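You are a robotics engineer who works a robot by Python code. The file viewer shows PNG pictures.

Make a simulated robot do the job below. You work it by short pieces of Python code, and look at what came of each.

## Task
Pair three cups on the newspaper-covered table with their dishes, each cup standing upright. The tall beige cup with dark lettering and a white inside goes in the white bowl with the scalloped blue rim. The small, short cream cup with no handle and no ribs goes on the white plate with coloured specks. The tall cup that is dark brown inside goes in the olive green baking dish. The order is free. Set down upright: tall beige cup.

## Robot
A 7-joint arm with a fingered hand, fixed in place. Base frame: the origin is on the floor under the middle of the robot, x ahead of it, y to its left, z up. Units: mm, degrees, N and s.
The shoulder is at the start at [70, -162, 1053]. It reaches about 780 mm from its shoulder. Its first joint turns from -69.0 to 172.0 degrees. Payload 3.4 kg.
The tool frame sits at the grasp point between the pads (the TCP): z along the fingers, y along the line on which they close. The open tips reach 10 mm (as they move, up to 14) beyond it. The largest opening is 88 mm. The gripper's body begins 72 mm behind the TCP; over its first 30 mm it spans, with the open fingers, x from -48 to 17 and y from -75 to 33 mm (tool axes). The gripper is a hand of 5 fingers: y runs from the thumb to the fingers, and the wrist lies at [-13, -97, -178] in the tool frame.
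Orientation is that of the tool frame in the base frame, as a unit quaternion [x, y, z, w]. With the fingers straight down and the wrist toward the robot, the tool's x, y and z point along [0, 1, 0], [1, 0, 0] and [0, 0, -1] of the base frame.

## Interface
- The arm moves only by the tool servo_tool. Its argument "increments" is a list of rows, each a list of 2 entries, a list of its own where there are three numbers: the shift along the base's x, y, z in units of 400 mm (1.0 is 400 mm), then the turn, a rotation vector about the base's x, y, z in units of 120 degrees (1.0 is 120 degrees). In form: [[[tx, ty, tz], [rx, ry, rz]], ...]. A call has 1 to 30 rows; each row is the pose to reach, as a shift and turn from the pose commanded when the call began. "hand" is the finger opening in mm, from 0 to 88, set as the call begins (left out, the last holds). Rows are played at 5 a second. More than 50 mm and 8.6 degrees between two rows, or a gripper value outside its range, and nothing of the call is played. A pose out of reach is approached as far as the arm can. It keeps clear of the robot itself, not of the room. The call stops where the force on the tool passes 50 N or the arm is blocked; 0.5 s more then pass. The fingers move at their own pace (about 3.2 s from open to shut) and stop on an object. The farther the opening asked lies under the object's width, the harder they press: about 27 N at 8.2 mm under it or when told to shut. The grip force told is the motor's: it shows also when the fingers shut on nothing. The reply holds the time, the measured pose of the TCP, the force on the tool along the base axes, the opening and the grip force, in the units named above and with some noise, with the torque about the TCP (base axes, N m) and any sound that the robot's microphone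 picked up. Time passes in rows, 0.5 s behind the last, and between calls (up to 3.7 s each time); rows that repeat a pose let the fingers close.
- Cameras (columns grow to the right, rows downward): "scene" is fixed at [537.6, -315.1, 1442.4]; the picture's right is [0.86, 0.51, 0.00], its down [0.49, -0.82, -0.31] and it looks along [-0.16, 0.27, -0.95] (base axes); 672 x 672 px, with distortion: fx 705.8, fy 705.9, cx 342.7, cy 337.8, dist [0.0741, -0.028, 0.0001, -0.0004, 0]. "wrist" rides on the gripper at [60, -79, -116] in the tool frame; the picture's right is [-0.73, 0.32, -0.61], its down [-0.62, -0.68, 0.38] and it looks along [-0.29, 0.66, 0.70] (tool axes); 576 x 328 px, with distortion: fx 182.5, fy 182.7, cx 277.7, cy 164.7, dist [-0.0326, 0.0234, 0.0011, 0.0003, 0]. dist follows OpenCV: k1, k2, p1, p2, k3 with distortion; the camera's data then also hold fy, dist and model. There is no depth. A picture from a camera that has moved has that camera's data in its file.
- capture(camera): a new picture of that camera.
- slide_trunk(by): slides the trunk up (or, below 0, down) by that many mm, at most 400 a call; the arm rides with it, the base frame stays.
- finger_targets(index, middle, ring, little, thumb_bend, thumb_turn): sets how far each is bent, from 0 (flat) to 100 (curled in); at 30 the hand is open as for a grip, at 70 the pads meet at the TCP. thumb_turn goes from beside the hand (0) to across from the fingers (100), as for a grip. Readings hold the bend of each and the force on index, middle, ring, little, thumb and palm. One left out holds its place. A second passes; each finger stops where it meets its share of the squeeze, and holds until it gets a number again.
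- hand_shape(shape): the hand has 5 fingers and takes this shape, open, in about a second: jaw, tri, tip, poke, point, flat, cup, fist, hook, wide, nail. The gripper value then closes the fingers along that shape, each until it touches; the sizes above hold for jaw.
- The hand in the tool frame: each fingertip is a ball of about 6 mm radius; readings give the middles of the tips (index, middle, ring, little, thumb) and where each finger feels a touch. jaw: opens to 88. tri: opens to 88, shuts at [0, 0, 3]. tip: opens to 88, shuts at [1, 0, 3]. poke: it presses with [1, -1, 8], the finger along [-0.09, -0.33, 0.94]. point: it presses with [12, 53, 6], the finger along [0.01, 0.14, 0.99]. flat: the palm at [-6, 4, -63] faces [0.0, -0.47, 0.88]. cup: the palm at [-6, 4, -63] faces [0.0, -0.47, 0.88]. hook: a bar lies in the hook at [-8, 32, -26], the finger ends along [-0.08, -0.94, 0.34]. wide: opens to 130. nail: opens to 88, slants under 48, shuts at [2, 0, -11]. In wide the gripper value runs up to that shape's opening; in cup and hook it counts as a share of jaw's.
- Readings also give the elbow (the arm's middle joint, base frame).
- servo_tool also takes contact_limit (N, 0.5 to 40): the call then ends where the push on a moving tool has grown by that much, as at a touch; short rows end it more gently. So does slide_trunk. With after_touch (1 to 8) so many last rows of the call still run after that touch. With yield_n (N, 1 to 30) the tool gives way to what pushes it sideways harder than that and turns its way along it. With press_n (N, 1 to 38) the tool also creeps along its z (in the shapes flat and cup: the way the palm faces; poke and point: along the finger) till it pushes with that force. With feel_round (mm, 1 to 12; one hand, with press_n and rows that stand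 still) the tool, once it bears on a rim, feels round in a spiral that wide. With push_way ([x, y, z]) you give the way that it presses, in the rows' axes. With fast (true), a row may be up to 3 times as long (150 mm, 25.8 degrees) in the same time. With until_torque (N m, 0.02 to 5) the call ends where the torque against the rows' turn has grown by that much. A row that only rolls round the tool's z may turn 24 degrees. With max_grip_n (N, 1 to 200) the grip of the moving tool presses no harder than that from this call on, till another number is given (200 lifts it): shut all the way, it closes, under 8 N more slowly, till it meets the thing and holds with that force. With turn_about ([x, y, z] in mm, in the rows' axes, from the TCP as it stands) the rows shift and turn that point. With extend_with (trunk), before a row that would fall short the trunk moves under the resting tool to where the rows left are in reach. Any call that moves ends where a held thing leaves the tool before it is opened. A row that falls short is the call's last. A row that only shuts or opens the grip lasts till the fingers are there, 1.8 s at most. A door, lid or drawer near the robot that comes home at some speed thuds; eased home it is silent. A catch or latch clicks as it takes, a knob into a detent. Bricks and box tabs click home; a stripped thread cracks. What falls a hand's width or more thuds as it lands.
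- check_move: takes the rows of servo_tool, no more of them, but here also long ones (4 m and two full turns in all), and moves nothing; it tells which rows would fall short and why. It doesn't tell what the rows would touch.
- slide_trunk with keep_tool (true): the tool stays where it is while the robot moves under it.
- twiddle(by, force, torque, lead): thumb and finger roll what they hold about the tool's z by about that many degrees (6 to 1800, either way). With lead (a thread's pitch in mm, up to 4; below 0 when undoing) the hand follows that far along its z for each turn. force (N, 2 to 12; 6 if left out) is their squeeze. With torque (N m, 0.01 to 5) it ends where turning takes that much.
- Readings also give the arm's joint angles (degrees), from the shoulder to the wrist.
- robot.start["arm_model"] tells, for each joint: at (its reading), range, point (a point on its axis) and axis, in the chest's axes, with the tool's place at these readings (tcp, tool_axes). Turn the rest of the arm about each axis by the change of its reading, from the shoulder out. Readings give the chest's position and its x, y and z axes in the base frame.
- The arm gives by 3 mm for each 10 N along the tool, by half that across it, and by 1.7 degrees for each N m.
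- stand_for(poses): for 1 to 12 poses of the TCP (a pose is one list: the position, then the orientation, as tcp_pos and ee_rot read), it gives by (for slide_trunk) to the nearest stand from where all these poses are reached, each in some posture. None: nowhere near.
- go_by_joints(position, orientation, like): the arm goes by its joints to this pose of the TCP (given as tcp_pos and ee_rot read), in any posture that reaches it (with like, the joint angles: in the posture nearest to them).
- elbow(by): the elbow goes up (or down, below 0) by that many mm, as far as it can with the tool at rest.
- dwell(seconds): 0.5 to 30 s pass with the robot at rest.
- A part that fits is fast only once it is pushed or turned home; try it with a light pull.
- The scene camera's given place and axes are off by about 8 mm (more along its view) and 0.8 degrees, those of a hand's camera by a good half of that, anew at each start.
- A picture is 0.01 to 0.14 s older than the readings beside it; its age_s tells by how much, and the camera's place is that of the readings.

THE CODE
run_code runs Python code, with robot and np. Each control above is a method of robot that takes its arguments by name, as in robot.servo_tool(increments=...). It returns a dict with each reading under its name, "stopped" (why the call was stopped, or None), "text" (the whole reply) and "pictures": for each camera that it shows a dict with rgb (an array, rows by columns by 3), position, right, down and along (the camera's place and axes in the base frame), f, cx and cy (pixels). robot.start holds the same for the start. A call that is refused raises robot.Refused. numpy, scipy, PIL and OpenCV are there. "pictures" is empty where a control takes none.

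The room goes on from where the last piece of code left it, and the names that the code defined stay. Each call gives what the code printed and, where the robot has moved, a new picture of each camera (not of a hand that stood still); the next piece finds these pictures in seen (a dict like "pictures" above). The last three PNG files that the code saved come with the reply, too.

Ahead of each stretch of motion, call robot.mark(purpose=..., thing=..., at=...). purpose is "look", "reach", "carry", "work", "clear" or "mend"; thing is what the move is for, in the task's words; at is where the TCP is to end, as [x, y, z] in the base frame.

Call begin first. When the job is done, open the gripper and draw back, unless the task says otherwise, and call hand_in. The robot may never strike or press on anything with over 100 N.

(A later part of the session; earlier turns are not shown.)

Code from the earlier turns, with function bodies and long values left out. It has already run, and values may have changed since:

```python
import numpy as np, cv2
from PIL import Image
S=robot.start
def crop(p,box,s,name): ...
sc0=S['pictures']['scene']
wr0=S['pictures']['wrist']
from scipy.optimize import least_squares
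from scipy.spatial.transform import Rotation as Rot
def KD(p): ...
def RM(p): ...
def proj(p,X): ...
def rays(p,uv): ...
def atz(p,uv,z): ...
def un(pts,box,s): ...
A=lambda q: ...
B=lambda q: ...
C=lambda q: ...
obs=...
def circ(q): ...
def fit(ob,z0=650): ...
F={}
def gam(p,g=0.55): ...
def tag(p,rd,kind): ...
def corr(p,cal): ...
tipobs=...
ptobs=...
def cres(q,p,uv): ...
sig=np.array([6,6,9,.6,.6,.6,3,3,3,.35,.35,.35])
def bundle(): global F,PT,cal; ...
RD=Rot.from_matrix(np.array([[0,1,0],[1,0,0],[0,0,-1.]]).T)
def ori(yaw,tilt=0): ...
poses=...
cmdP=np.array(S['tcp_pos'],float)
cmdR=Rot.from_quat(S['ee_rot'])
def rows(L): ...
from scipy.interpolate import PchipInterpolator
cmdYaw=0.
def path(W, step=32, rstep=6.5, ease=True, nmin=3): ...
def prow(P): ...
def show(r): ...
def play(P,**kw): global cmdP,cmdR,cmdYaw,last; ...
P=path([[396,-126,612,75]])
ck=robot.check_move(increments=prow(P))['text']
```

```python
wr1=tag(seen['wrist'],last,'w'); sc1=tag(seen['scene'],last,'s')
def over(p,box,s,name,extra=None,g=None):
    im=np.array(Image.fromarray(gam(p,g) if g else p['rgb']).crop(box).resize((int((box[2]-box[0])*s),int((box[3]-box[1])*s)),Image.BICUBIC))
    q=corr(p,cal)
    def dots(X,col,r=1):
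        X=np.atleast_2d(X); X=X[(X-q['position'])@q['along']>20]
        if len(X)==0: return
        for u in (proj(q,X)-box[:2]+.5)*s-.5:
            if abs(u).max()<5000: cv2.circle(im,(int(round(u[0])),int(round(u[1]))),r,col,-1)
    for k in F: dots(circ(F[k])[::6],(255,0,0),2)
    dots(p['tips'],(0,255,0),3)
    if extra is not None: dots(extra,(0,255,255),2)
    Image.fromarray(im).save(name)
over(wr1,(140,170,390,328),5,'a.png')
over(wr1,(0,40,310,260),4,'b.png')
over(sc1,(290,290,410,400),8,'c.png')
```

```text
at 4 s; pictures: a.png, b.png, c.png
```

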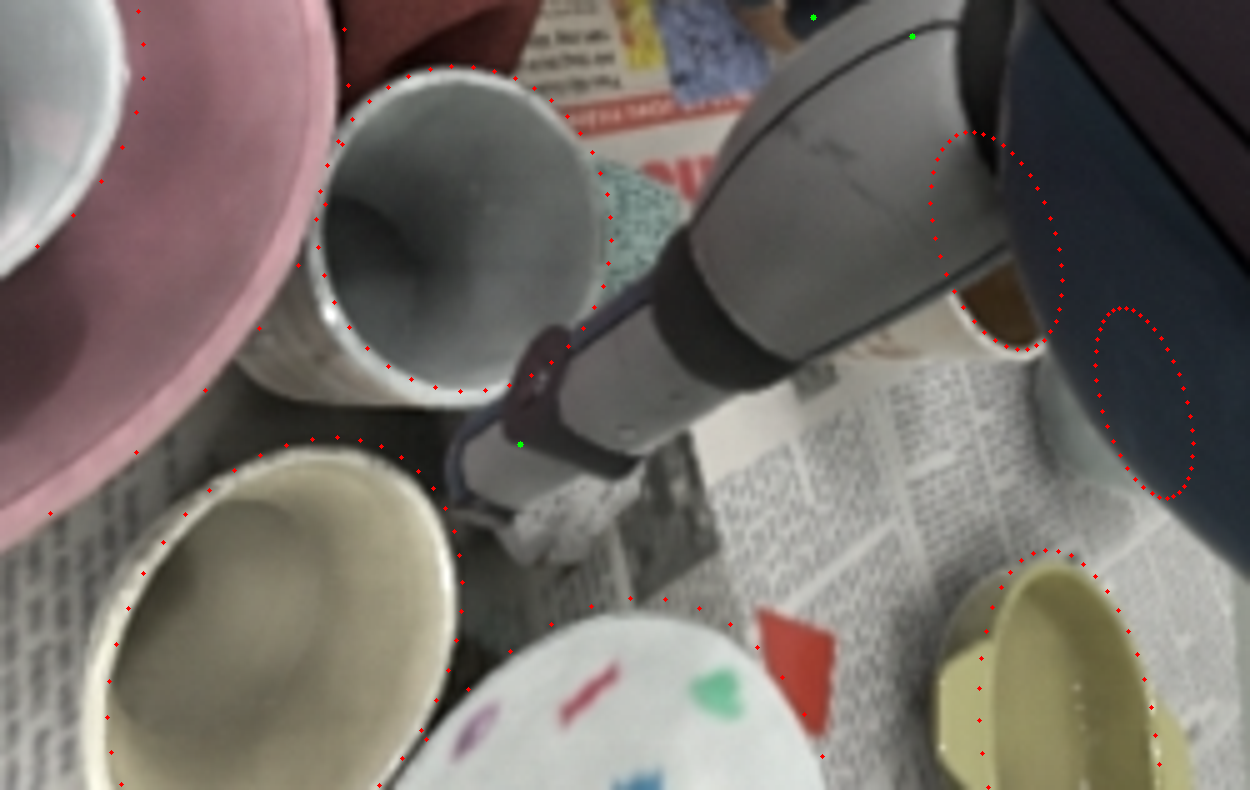

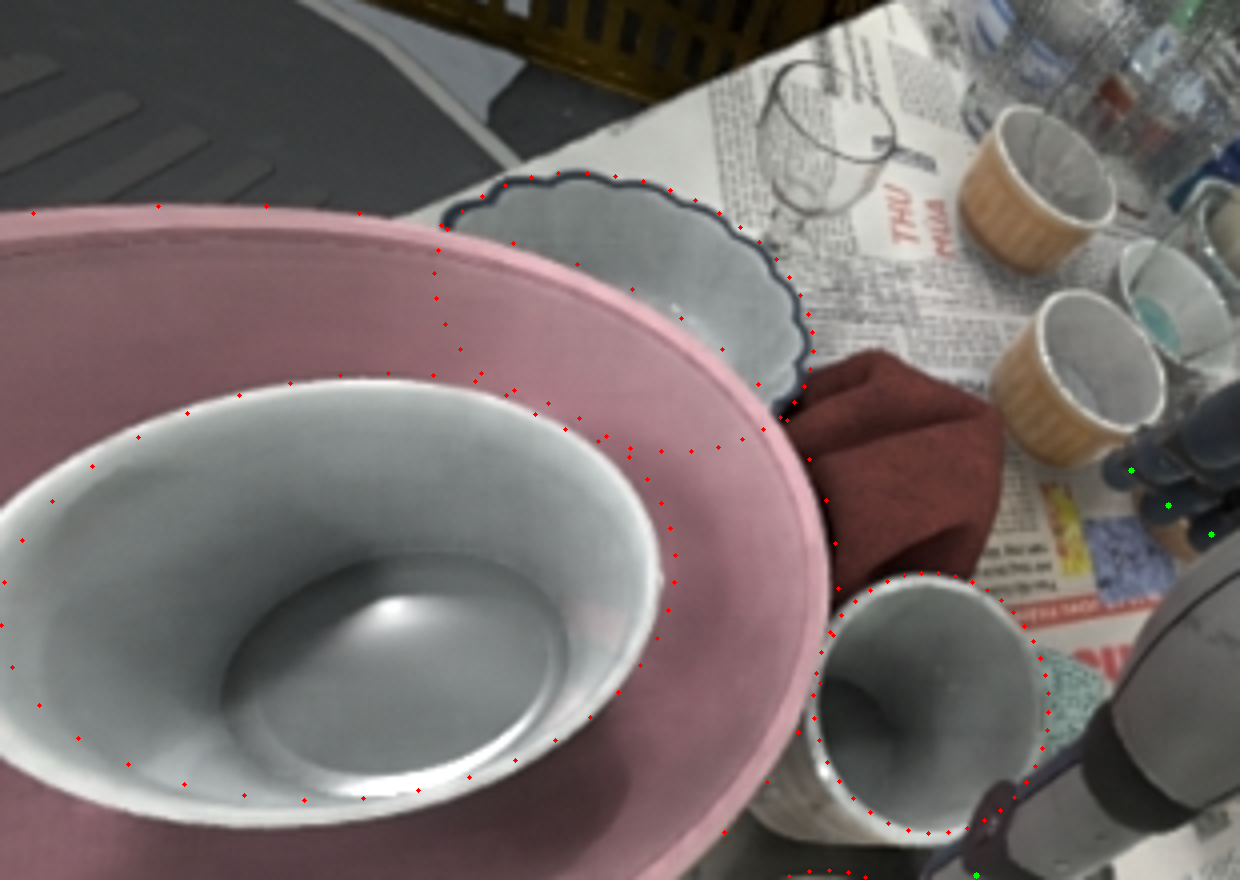

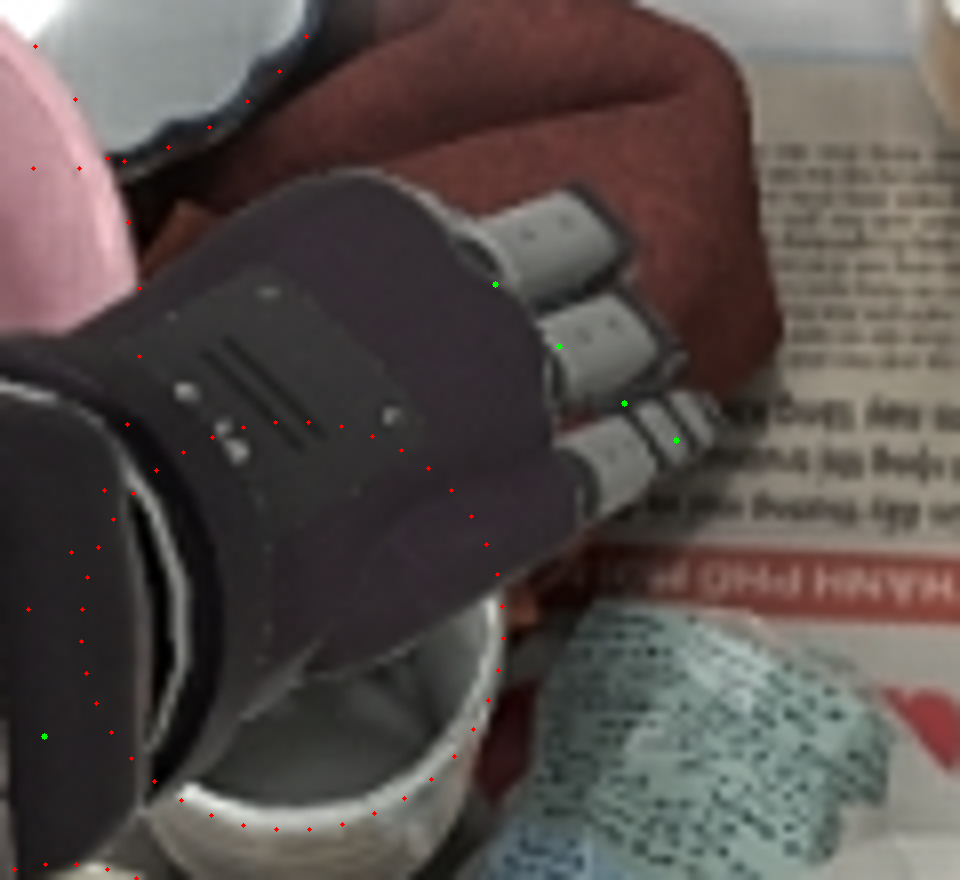

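```python
A1=lambda q:un(q,(140,170),5); B1=lambda q:un(q,(0,40),4); E=lambda q:un(q,(390,20),3.5)
obs['beige'].append((wr1,A1([(450,67),(360,104),(306,245),(340,355),(460,408),(607,230),(560,118)])))
obs['cream'].append((wr1,A1([(330,446),(200,495),(110,620),(84,730),(420,485),(458,600),(428,715)])))
obs['plate'].append((wr1,A1([(640,614),(520,648),(430,735),(745,650),(815,755)])))
obs['pink'].append((wr1,np.r_[A1([(337,80),(300,245),(200,385),(50,520)]),B1([(100,207),(300,209),(500,243),(700,340),(800,455)])]))
obs['pinkcup'].append((wr1,B1([(380,379),(150,425),(20,500),(560,425),(661,575),(590,715),(270,827),(50,780)])))
obs['scal'].append((wr1,B1([(447,220),(510,183),(580,174),(660,188),(745,235),(795,295),(808,350)])))
obs['olive'].append((wr1,A1([(1050,562),(1008,600),(991,700),(1110,605),(1148,710)])))
obs['brown'].append((wr1,A1([(1020,359),(965,327)])))
obs['ramekin']=[(sc0,E([(150,818),(248,910),(152,1001),(55,910)])),(wr1,B1([(1075,290),(1037,335),(1075,410),(1166,390),(1135,320)])),(wr0,C([(545,50),(500,78),(400,45)]))]
obs['shot']=[(sc0,np.array([(343,204),(359,219),(343,235),(327,219.5)])),(wr1,B1([(805,62),(775,92),(860,160),(895,135),(865,85)]))]
ptobs['g1'].append((wr1,A1([(718,692)]))); ptobs['p1'].append((wr1,A1([(589,693)])))
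ptobs['t1']=[(sc0,B([(60,628)])),(wr1,A1([(757,607)]))]
ptobs['t2']=[(sc0,B([(150,703)])),(wr1,A1([(836,633)]))]
ptobs['t3']=[(sc0,B([(104,769)])),(wr1,A1([(826,738)]))]
ptobs['t4']=[(sc0,A([(914,1002)])),(wr1,A1([(721,548)]))]
ptobs['t5']=[(sc0,B([(133,137)])),(wr1,A1([(678,107)])),(wr0,C([(693,228)]))][:2]
ptobs['cl1']=[(sc0,A([(803,322)])),(wr1,B1([(985,418)]))]
ptobs['cl2']=[(sc0,A([(690,250)])),(wr1,B1([(875,350)]))]
ptobs['cl3']=[(sc0,A([(655,462)])),(wr1,A1([(450,33)]))]
tipobs=[(p,i,uv,3.0) for p,i,uv,s in tipobs]
bundle()
for a,b in(('beige','pink'),('scal','pink'),('beige','cream'),('cream','plate'),('cream','pink')): print(a,b,np.linalg.norm(F[a][:2]-F[b][:2]).round(1))
```

```text
cal [ -4.05  -4.64 -10.39  -0.6   -0.44   0.04  -3.28   1.58  -3.03   0.04
  -0.44   0.12] rms 0.72
beige [ 395.  -128.4  548.2   34.5] [1.2 1.  2.5 0.3] [np.float64(0.27), np.float64(0.33), np.float64(0.63)]
cream [ 395.4 -203.7  513.5   33.3] [1.4 1.1 2.8 0.3] [np.float64(0.33), np.float64(0.81), np.float64(0.41)]
plate [ 479.5 -259.8  517.4   68.4] [2.  1.5 2.7 0.5] [np.float64(0.27), np.float64(0.37), np.float64(0.52)]
pink [ 286.6 -138.7  559.9   73.7] [0.6 0.6 2.3 0.5] [np.float64(0.48), np.float64(0.84), np.float64(0.48)]
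pinkcup [ 291.9 -148.5  586.5   33.1] [0.7 0.6 2.3 0.3] [np.float64(0.28), np.float64(0.54), np.float64(0.34)]
scal [283.2 -25.  500.6  51.3] [1.  2.1 3.1 0.8] [np.float64(0.62), np.float64(0.3), np.float64(0.23)]
brown [583.3 -75.7 546.4  36.6] [2.3 1.9 2.7 0.4] [np.float64(0.57), np.float64(0.2), np.float64(0.57)]
olive [ 696.4 -214.1  486.4   54.4] [3.5 2.2 3.2 0.5] [np.float64(0.84), np.float64(0.62), np.float64(1.01)]
bluebowl [757.8 -91.5 497.9  39.8] [3.8 2.8 3.5 0.5] [np.float64(0.16), np.float64(0.42)]
ramekin [451.   67.  508.9  39.1] [1.6 2.2 2.8 0.5] [np.float64(0.3), np.float64(0.43), np.float64(0.18)]
shot [302.2  69.8 536.5  22.6] [1.1 2.2 2.9 0.4] [np.float64(0.63), np.float64(0.36)]
{'g1': [503.0, -207.0, 514.0], 'bl': [489.0, -227.0, 505.0], 'p1': [469.0, -209.0, 509.0], 'p2': [528.0, -292.0, 513.0], 'g2': [452.0, -309.0, 512.0], 'k1': [536.0, -246.0, 514.0], 'y1': [493.0, -316.0, 513.0], 'y2': [440.0, -274.0, 506.0], 't1': [570.0, -188.0, 451.0], 't2': [609.0, -194.0, 451.0], 't3': [605.0, -222.0, 451.0], 't4': [552.0, -174.0, 451.0], 't5': [509.0, -24.0, 451.0], 'cl1': [403.0, 4.0, 502.0], 'cl2': [354.0, 9.0, 498.0], 'cl3': [387.0, -72.0, 519.0]}
tips [[0.7, -0.7], [-0.2, -0.6], [-0.9, 0.0]]
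tips [[-2.1, 0.1], [-1.2, 0.2], [-1.3, -0.5]]
beige pink 108.9
scal pink 113.8
beige cream 75.3
cream plate 101.2
cream pink 126.7
at 4 s; pictures: none, as the robot has not moved
```

```python
def tcp_for(c,yaw,off=(-3.5,0)):
    M=ori(yaw).as_matrix(); return np.array(c[:2])-(M@np.array([off[0],off[1],0]))[:2]
g=tcp_for(F['beige'],75); print(g)
P=path([[g[0],g[1],570,75],[g[0],g[1],532,75]],step=16)
ck=robot.check_move(increments=prow(P))['text']; print(ck)
if ck.startswith('every row'):
    robot.mark(purpose='reach',thing='tall beige cup',at=[float(g[0]),float(g[1]),532])
    r=play(P)
    wr2=tag(r['pictures']['wrist'],r,'w')
    over(wr2,(100,60,400,328),4,'a.png')
```

```text
[ 391.63493359 -127.47236068]
every row is in reach
fingertips at the last pose, as now bent (base frame): [[399.0, -79.0, 530.0], [412.0, -81.0, 529.0], [426.0, -85.0, 532.0], [438.0, -90.0, 548.0], [378.0, -175.0, 530.0]]
time: 5.9
tcp_pos: [390.9, -126.7, 530.3]
ee_rot: [0.132, 0.991, 0.001, 0.001]
wrist_force: [0.2, 0.1, 0.3]
ft_torque: [0.01, 0.0, 0.01]
gripper_width: 87.7
grip_force: 0.0
shape: jaw
bend: [30.0, 30.0, 30.0, 30.0, 30.0, 97.0]
finger forces: [0.0, 0.1, 0.0, 0.0, 0.1, 0.0]
fingertips: [[4.9, 49.6, 2.1], [-9.1, 49.8, 2.7], [-23.1, 50.1, 0.5], [-35.9, 47.7, -16.2], [0.0, -49.8, 0.8]]
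joint angles: [14.8, 37.4, -44.1, 84.3, 72.5, -49.0, -61.2]
elbow: [153.8, -334.5, 810.7]
joints allow a turn about the tool's z of: [100.0, -160.0]
trunk travel left (down, up): [-539.0, 401.0]
chest position: [6.6, -1.3, 1052.9]
chest axes: [[1.0, 0.0001, -0.0062], [-0.0001, 1.0, 0.0003], [0.0062, -0.0003, 1.0]]
Traceback (most recent call last):
  File "code9", line 10, in <module>
    wr2=tag(r['pictures']['wrist'],r,'w')
            ~~~~~~~~~~~~~^^^^^^^^^
KeyError: 'wrist'
at 6 s; pictures: scene, wrist
```

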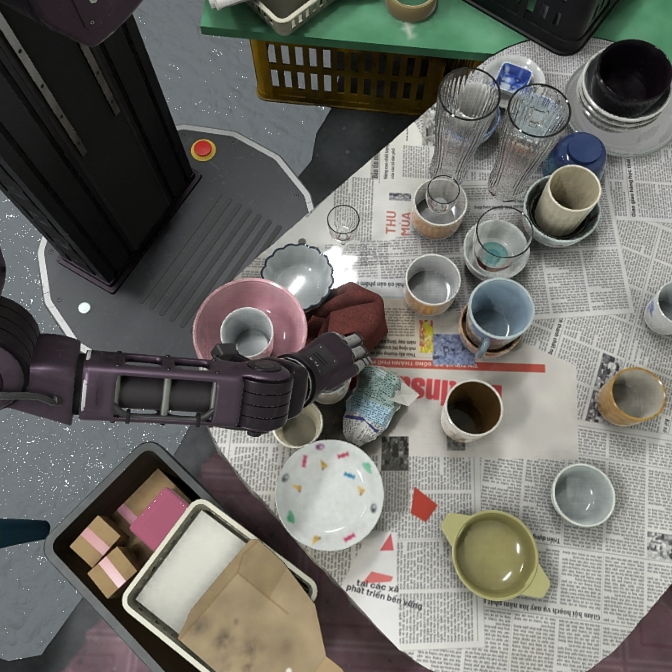

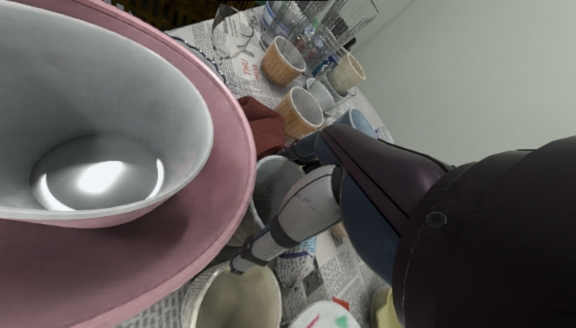

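```python
def snap(cam='wrist'):
    r=robot.capture(camera=cam)
    rd=r if 'ee_rot' in r else last
    return tag(r['pictures'][cam],rd,cam[0]),r
wr2,rr=snap(); print(rr['text'][:300], wr2['position'], wr2['Rt'].T@(wr2['position']-wr2['tcp']), wr1['Rt'].T@(wr1['position']-wr1['tcp']))
over(wr2,(130,70,400,328),4,'a.png',g=.8)
```

```text
taken [ 310.8 -187.5  647.3] [  61.19132622  -79.38342183 -117.28403103] [  60.85537816  -79.22180617 -115.94183186]
at 6 s; pictures: a.png
```

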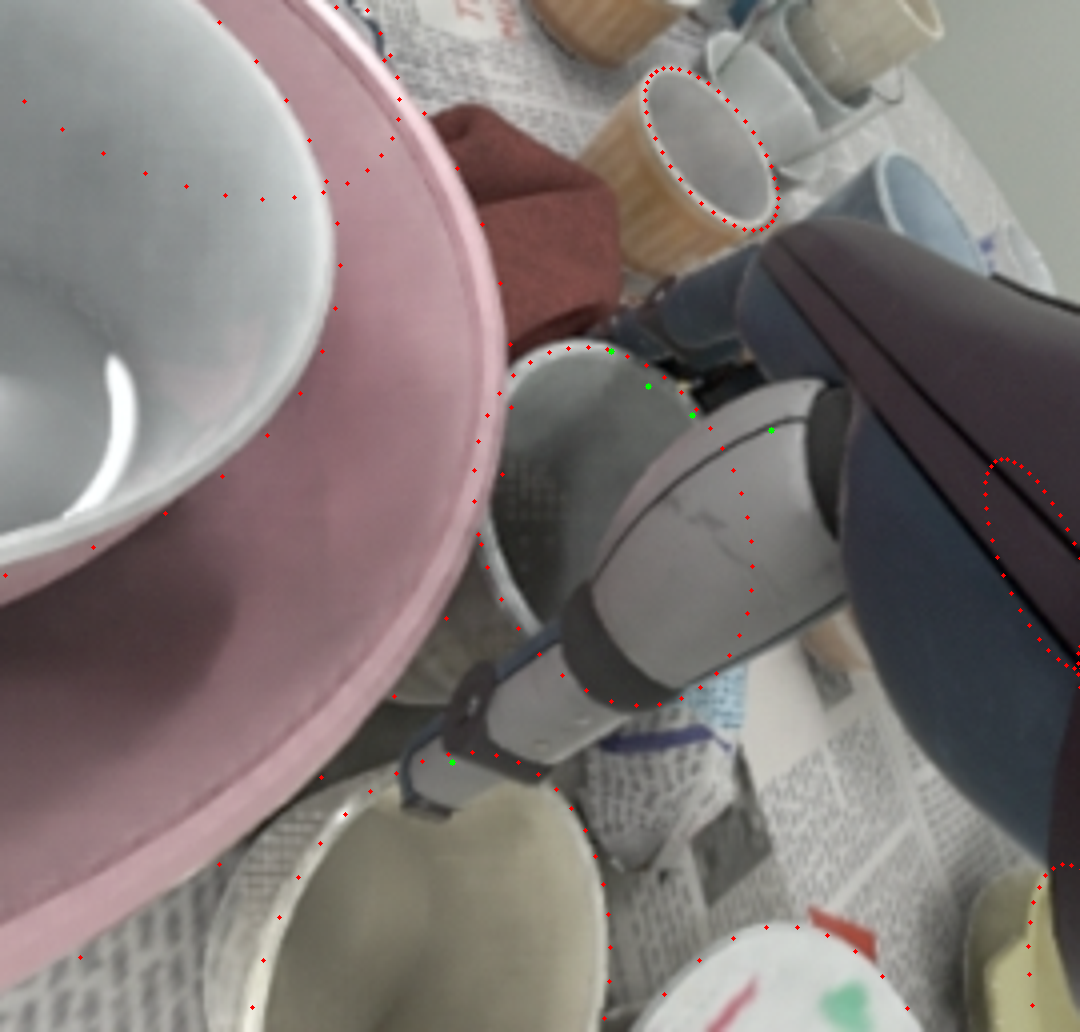

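```python
def here(n=1): return np.array([list(cmdP)+[cmdYaw]]*n)
r=play(here(1),hand=58,max_grip_n=16)
```

```text
time: 7.3
tcp_pos: [390.6, -126.7, 530.0]
ee_rot: [0.132, 0.991, 0.0, 0.001]
wrist_force: [0.1, 0.6, -0.3]
mean force: [0.09, 0.17, 0.29]
ft_torque: [0.02, 0.0, 0.04]
gripper_width: 61.7
grip_force: 13.3
shape: jaw
bend: [42.0, 41.0, 45.0, 48.0, 43.0, 99.0]
finger forces: [7.1, 4.4, 1.8, 0.1, 13.9, 0.0]
fingertips: [[5.1, 35.8, 3.3], [-9.9, 38.8, 3.1], [-22.5, 33.6, 0.2], [-35.8, 33.2, -10.3], [1.3, -35.5, 2.6]]
touch: [[2.5, 32.9, 2.6], [-10.0, 34.1, 3.1], [-21.5, 29.9, -1.5], -, [1.2, -31.8, 2.6]]
joint angles: [14.8, 37.4, -44.1, 84.4, 72.3, -48.8, -61.2]
elbow: [157.0, -333.8, 812.4]
joints allow a turn about the tool's z of: [100.0, -160.0]
trunk travel left (down, up): [-539.0, 401.0]
chest position: [6.5, -1.3, 1052.8]
chest axes: [[1.0, 0.0001, -0.0061], [0.0, 1.0, 0.0003], [0.0061, -0.0003, 1.0]]
at 7 s; pictures: scene, wrist
```

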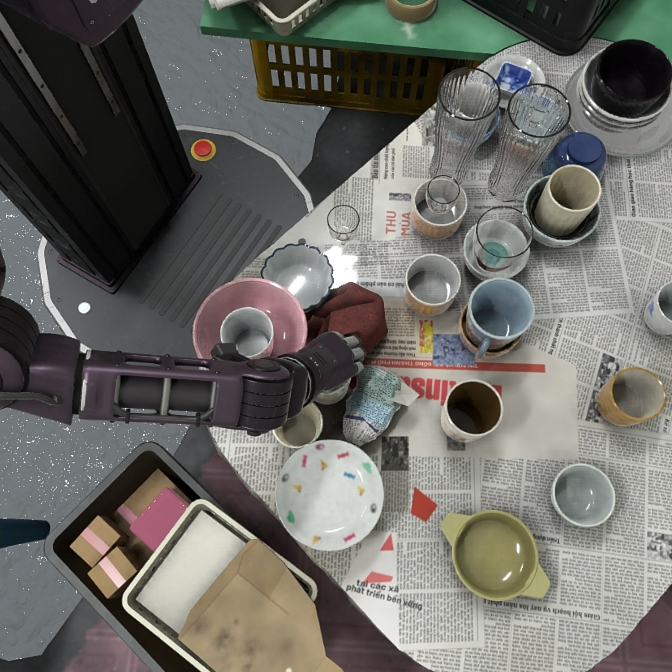

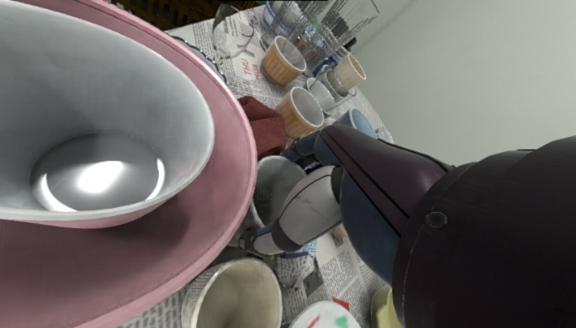

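```python
g=cmdP.copy()
t=tcp_for([283.2,-21.5],22,off=(-5.5,0.9)); print(t)
P1=np.array([[g[0]+2,g[1]+.5,g[2]+4,75],[g[0]+5,g[1]+1,g[2]+11,75],[g[0]+6,g[1]+1.5,g[2]+24,75],[g[0]+7,g[1]+2,g[2]+44,75],[g[0]+8,g[1]+3,g[2]+68,75],[g[0]+8,g[1]+7,g[2]+92,73],[g[0]+4,g[1]+19,g[2]+110,68],
 [384,-87,650,61],[368,-65,652,54],[349,-47,652,47],[328,-34,651,40],[307,-28,649,33],[292,-22,646,27],[t[0]+3,t[1]-1,643,23.5],[t[0],t[1],640,22]])
ck=robot.check_move(increments=prow(P1))['text']; print(ck)
if ck.startswith('every row'):
    robot.mark(purpose='carry',thing='tall beige cup',at=[float(t[0]),float(t[1]),538])
    r=play(P1)
```

```text
[280.30519827 -16.73763473]
every row is in reach
fingertips at the last pose, as now bent (base frame): [[311.0, 2.0, 637.0], [318.0, -12.0, 637.0], [320.0, -25.0, 640.0], [323.0, -37.0, 650.0], [246.0, -29.0, 636.0]]
time: 10.8
tcp_pos: [279.6, -18.0, 639.3]
ee_rot: [0.56, 0.828, -0.002, 0.002]
wrist_force: [0.5, 0.2, -1.8]
ft_torque: [-0.01, 0.0, 0.01]
gripper_width: 61.4
grip_force: 11.4
shape: jaw
bend: [43.0, 41.0, 45.0, 48.0, 43.0, 99.0]
finger forces: [7.2, 4.0, 2.1, 0.1, 12.9, 0.0]
fingertips: [[5.1, 35.8, 3.3], [-8.9, 38.1, 4.2], [-24.5, 32.8, 0.9], [-35.8, 33.2, -10.3], [-0.2, -36.0, 2.8]]
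touch: [[3.3, 33.4, 3.5], [-8.4, 33.9, 2.4], [-22.0, 30.3, 0.1], -, [0.1, -32.1, 2.2]]
joint angles: [-15.3, 20.1, -41.9, 133.6, -11.5, -74.9, 24.3]
elbow: [13.0, -250.7, 758.9]
joints allow a turn about the tool's z of: [20.0, -290.0]
trunk travel left (down, up): [-539.0, 401.0]
chest position: [6.2, -1.1, 1052.3]
chest axes: [[1.0, 0.0, -0.0059], [0.0, 1.0, 0.0001], [0.0059, -0.0001, 1.0]]
at 11 s; pictures: scene, wrist
```

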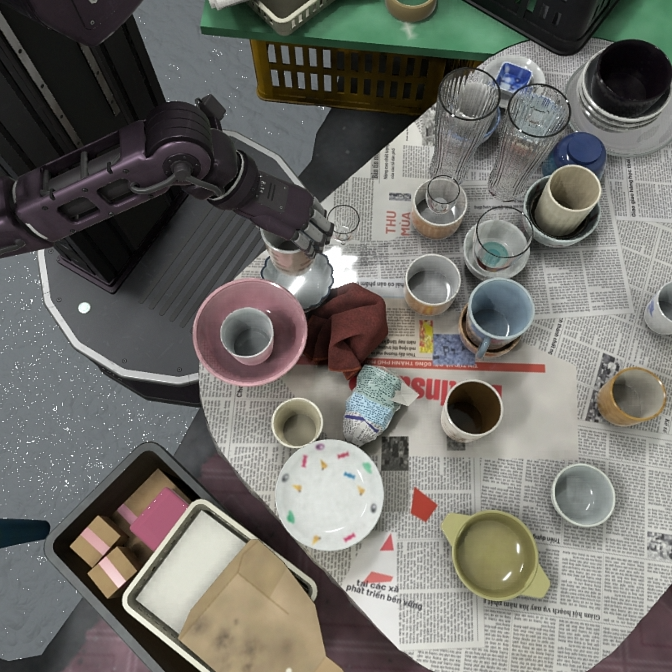

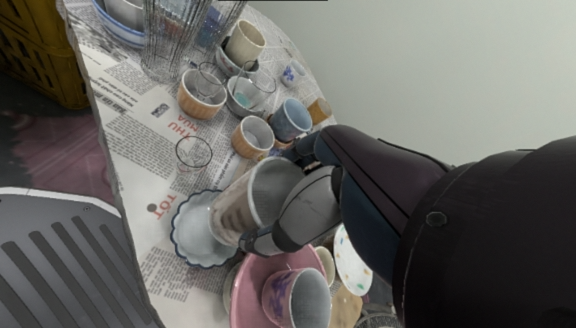

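```python
wr3=tag(seen['wrist'],last,'w'); sc3=tag(seen['scene'],last,'s')
c=wr3['tcp']+wr3['Rt']@np.array([-5.5,0.9,0]); print(c)
ex=np.r_[circ([c[0],c[1],c[2]+18,34.5])[::6],circ([c[0],c[1],c[2]-79,30])[::6]]
over(wr3,(150,120,370,328),5,'a.png',ex,g=.8)
over(sc3,(240,190,370,320),8,'b.png',ex)
```

```text
[282.48287256 -22.76950416 639.32959511]
at 11 s; pictures: a.png, b.png
```

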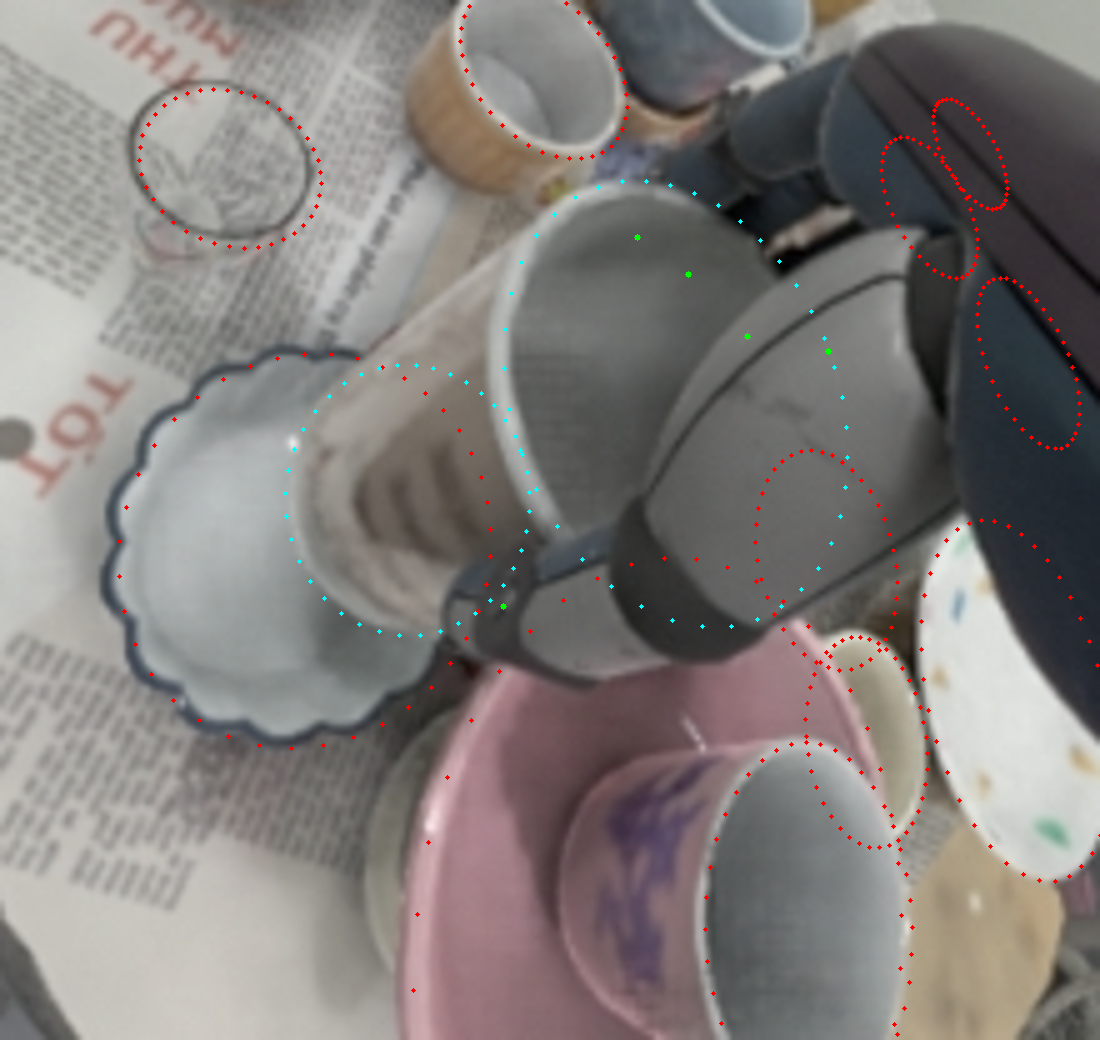

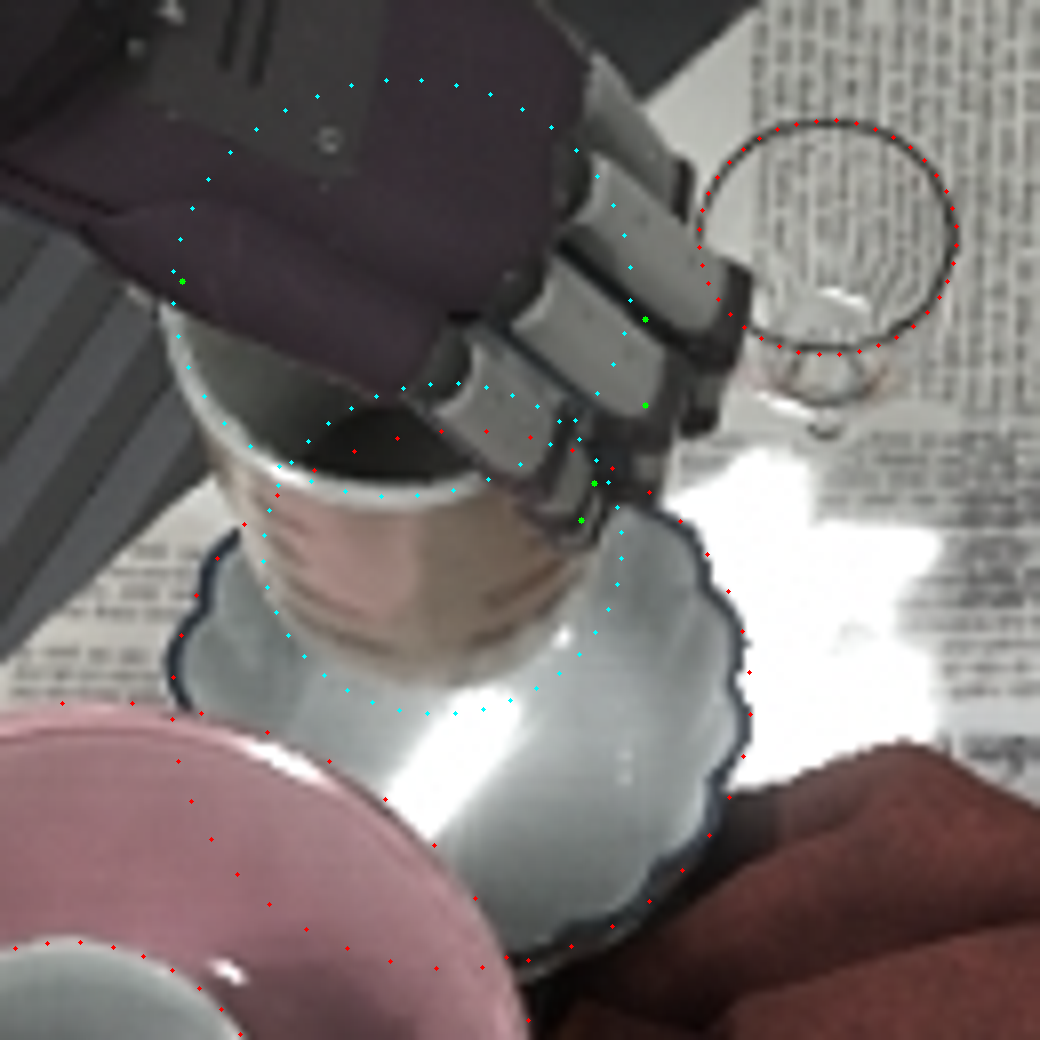

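```python
A3=lambda q:un(q,(150,120),5); B3=lambda q:un(q,(240,190),8); A2=lambda q:un(q,(130,70),4)
obs['scal'].append((wr3,A3([(300,350),(215,372),(150,425),(115,505),(108,590),(140,670),(200,722),(280,740),(360,718),(420,675)])))
obs['scal'].append((sc3,B3([(172,660),(212,570),(690,535),(735,630),(742,735),(705,835),(630,920),(540,960)])))
obs['pink'].append((wr3,A3([(490,668),(435,770),(406,880),(400,1000),(830,660),(870,735)])))
obs['pinkcup'].append((wr3,A3([(800,739),(730,790),(695,900),(712,1020),(875,795),(908,910)])))
obs['shot'].append((wr3,A3([(215,80),(130,150),(230,237),(313,170),(160,212),(285,112)])))
obs['ramekin'].append((wr3,A3([(456,40),(495,118),(575,159),(627,100),(595,22)])))
obs['plate'].append((wr3,A3([(940,540),(917,630),(945,770),(1040,880)])))
obs['held']=[(sc3,B3([(160,315),(205,425),(290,490),(390,508),(480,490)])),(wr3,A3([(620,181),(545,215),(500,290),(488,370),(505,470),(540,535),(700,203)]))]
F['held']=np.array([282.5,-22.8,657,34.5])
obs['pink'].append((wr2,A2([(340,3),(440,135),(507,360),(470,560),(340,745),(180,885)])))
obs['cream'].append((wr2,A2([(340,810),(275,900),(243,1000),(560,795),(606,950)])))
obs['beige'].append((wr2,A2([(580,339),(515,368),(655,362),(485,575),(520,630)])))
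bundle()
for a,b in(('scal','pink'),('held','pink'),('cream','plate'),('cream','pink')): print(a,b,np.linalg.norm(F[a][:2]-F[b][:2]).round(1),(F[a][3]+F[b][3]).round(1))
print(wr3['Rt'].T@(F['held'][:3]-wr3['tcp']))
```

```text
cal [-3.23 -6.16 -4.86 -0.5  -0.62  0.24 -5.81  1.92 -2.69  0.01 -0.2  -0.19] rms 0.77
beige [ 396.7 -127.5  547.1   34.8] [0.6 0.6 2.3 0.2] [np.float64(0.36), np.float64(0.46), np.float64(0.6), np.float64(0.92)]
cream [ 397.6 -203.3  510.5   33.8] [0.7 0.5 2.3 0.3] [np.float64(0.44), np.float64(0.84), np.float64(0.43), np.float64(0.52)]
plate [ 482.7 -259.5  514.8   68.9] [0.9 0.7 2.3 0.3] [np.float64(0.26), np.float64(0.39), np.float64(0.49), np.float64(0.28)]
pink [ 287.7 -138.2  558.3   74.4] [0.4 0.4 2.1 0.2] [np.float64(0.43), np.float64(0.94), np.float64(0.42), np.float64(0.43), np.float64(0.97)]
pinkcup [ 293.2 -148.3  584.7   33.4] [0.4 0.3 2.1 0.1] [np.float64(0.52), np.float64(0.54), np.float64(0.35), np.float64(0.29)]
scal [283.6 -22.8 497.9  51.5] [0.6 0.8 2.4 0.5] [np.float64(0.66), np.float64(0.33), np.float64(0.17), np.float64(0.52), np.float64(0.62)]
brown [586.5 -73.5 544.7  36.9] [1.  0.9 2.4 0.3] [np.float64(0.58), np.float64(0.24), np.float64(0.87)]
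olive [ 701.5 -212.3  483.1   54.9] [1.7 1.  2.7 0.4] [np.float64(0.83), np.float64(0.55), np.float64(1.01)]
bluebowl [762.8 -88.5 495.9  40.2] [1.8 1.4 3.1 0.4] [np.float64(0.19), np.float64(0.45)]
ramekin [452.5  69.4 507.5  39.6] [0.8 1.  2.4 0.4] [np.float64(0.4), np.float64(0.49), np.float64(0.44), np.float64(0.5)]
shot [302.7  72.3 534.9  22.8] [0.5 0.7 2.3 0.3] [np.float64(0.66), np.float64(0.39), np.float64(0.29)]
held [282.  -23.9 656.1  35. ] [0.6 0.5 2.2 0.3] [np.float64(0.11), np.float64(0.3)]
{'g1': [506.0, -206.0, 511.0], 'bl': [492.0, -226.0, 503.0], 'p1': [472.0, -208.0, 506.0], 'p2': [532.0, -292.0, 511.0], 'g2': [455.0, -309.0, 509.0], 'k1': [540.0, -245.0, 511.0], 'y1': [497.0, -316.0, 510.0], 'y2': [443.0, -274.0, 503.0], 't1': [574.0, -187.0, 447.0], 't2': [613.0, -192.0, 446.0], 't3': [610.0, -220.0, 447.0], 't4': [556.0, -172.0, 447.0], 't5': [512.0, -21.0, 447.0], 'cl1': [404.0, 6.0, 499.0], 'cl2': [355.0, 11.0, 496.0], 'cl3': [389.0, -70.0, 516.0]}
tips [[-0.2, -1.4], [-0.9, -1.2], [-1.5, -0.4]]
tips [[-2.5, -1.4], [-1.6, -1.5], [-1.6, -2.3]]
scal pink 115.5 125.9
held pink 114.5 109.4
cream plate 102.0 102.7
cream pink 127.7 108.2
[-6.47669313e+00  8.00718376e-03 -1.67582957e+01]
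at 11 s; pictures: none, as the robot has not moved
```

```python
t=cmdP[:2]+np.array([1.4,1.6])
def down(z1,st=2.5):
    n=int(np.ceil((cmdP[2]-z1)/st)); return np.array([[cmdP[0],cmdP[1],z,cmdYaw] for z in np.linspace(cmdP[2],z1,n+1)[1:]])
P=path([[t[0],t[1],549,22]],step=18)
ck=robot.check_move(increments=prow(P))['text']; print(ck)
if ck.startswith('every row'):
    robot.mark(purpose='carry',thing='tall beige cup',at=[float(t[0]),float(t[1]),537])
    r=play(P)
    if r['stopped'] is None and r['wrist_force'][2]<0:
        r=play(down(528,2.0),contact_limit=2.5)
```

```text
every row is in reach
fingertips at the last pose, as now bent (base frame): [[312.0, 3.0, 546.0], [319.0, -9.0, 545.0], [320.0, -25.0, 548.0], [324.0, -35.0, 559.0], [247.0, -28.0, 545.0]]
time: 12.9
tcp_pos: [281.4, -16.3, 549.6]
ee_rot: [0.56, 0.828, -0.002, 0.003]
wrist_force: [0.5, 0.3, -2.3]
ft_torque: [0.01, -0.01, 0.0]
gripper_width: 60.2
grip_force: 7.4
shape: jaw
bend: [43.0, 42.0, 45.0, 48.0, 43.0, 99.0]
finger forces: [4.5, 2.9, 1.3, 0.0, 8.5, 0.0]
fingertips: [[5.1, 35.8, 3.3], [-8.7, 37.0, 3.2], [-23.5, 33.0, 0.8], [-35.8, 33.2, -10.3], [0.4, -37.6, 3.3]]
touch: [[3.1, 32.1, 3.0], [-8.8, 32.7, 3.1], [-21.0, 28.8, -0.4], -, [-0.1, -32.1, 1.2]]
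joint angles: [-16.6, 19.1, -41.5, 113.7, -14.6, -55.0, 28.3]
elbow: [5.0, -243.3, 763.3]
joints allow a turn about the tool's z of: [20.0, -270.0]
trunk travel left (down, up): [-539.0, 401.0]
chest position: [6.1, -1.1, 1052.3]
chest axes: [[1.0, 0.0001, -0.0058], [-0.0001, 1.0, 0.0001], [0.0058, -0.0001, 1.0]]
time: 15.0
tcp_pos: [281.2, -15.3, 538.6]
ee_rot: [0.56, 0.828, -0.002, 0.003]
wrist_force: [-0.5, -0.5, -1.7]
ft_torque: [0.0, -0.01, -0.01]
gripper_width: 60.1
grip_force: 7.3
shape: jaw
bend: [43.0, 42.0, 45.0, 48.0, 43.0, 99.0]
finger forces: [4.2, 2.5, 1.3, 0.1, 7.5, 0.0]
fingertips: [[5.1, 35.8, 3.3], [-8.7, 37.0, 3.2], [-23.0, 33.7, 0.0], [-35.8, 33.2, -10.3], [-0.1, -36.9, 2.5]]
touch: [[2.2, 32.4, 3.1], [-9.2, 33.8, 3.0], [-20.8, 28.7, -1.1], -, [0.2, -32.3, 1.5]]
joint angles: [-16.6, 18.6, -41.4, 111.2, -15.1, -52.8, 28.7]
elbow: [6.5, -240.8, 762.8]
joints allow a turn about the tool's z of: [20.0, -270.0]
trunk travel left (down, up): [-539.0, 401.0]
chest position: [5.9, -0.0, 1054.0]
chest axes: [[1.0, 0.0001, -0.0058], [-0.0001, 1.0, 0.0], [0.0058, 0.0, 1.0]]
stopped in row 8: the force on the tool changed by as much as was asked; the commanded pose now lies on the row's line, as far along as the tool got
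at 15 s; pictures: scene, wrist
```

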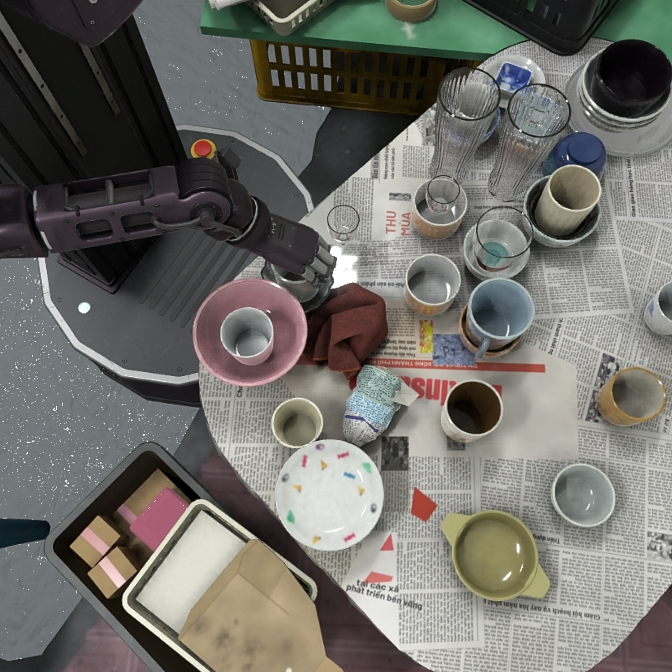

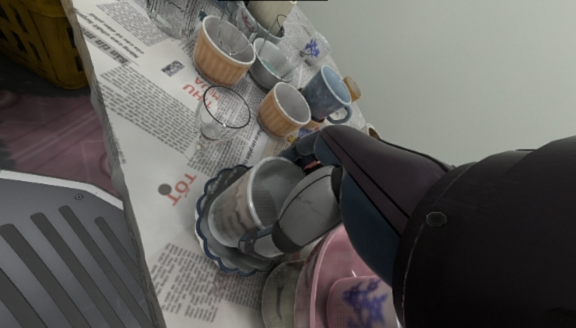

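```python
wr4=tag(seen['wrist'],last,'w'); sc4=tag(seen['scene'],last,'s')
c=wr4['tcp']+wr4['Rt']@np.array([-6.5,0,0]); print(c, wr4['Rt'].T@(wr4['position']-wr4['tcp']))
ex=np.r_[circ([c[0],c[1],c[2]+16.8,35])[::6],circ([c[0],c[1],c[2]-75,29])[::6]]
over(wr4,(170,130,370,328),5,'a.png',ex,g=.7)
over(sc4,(240,210,370,330),8,'b.png',ex,g=.8)
crop(sc4,(230,300,440,510),5,'c.png')
for yaw in (55,65,75):
  print(yaw,robot.check_move(increments=rows([([281,-15,600],ori(22)),([395,-150,600],ori(yaw)),([395,-202,560],ori(yaw)),([395,-202,496],ori(yaw)),([395,-202,580],ori(yaw)),([481,-258,580],ori(35)),([481,-258,545],ori(35))]))['text'])
```

```text
[283.6198066  -21.33260618 538.64688965] [  60.83303012  -80.41520331 -116.64573513]
55 every row is in reach
fingertips at the last pose, as now bent (base frame): [[507.0, -233.0, 541.0], [516.0, -244.0, 542.0], [522.0, -257.0, 545.0], [528.0, -267.0, 555.0], [450.0, -279.0, 542.0]]
65 every row is in reach
fingertips at the last pose, as now bent (base frame): [[507.0, -233.0, 541.0], [516.0, -244.0, 542.0], [522.0, -257.0, 545.0], [528.0, -267.0, 555.0], [450.0, -279.0, 542.0]]
75 every row is in reach
fingertips at the last pose, as now bent (base frame): [[507.0, -233.0, 541.0], [516.0, -244.0, 542.0], [522.0, -257.0, 545.0], [528.0, -267.0, 555.0], [450.0, -279.0, 542.0]]
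at 15 s; pictures: scene, wrist, a.png, b.png, c.png
```

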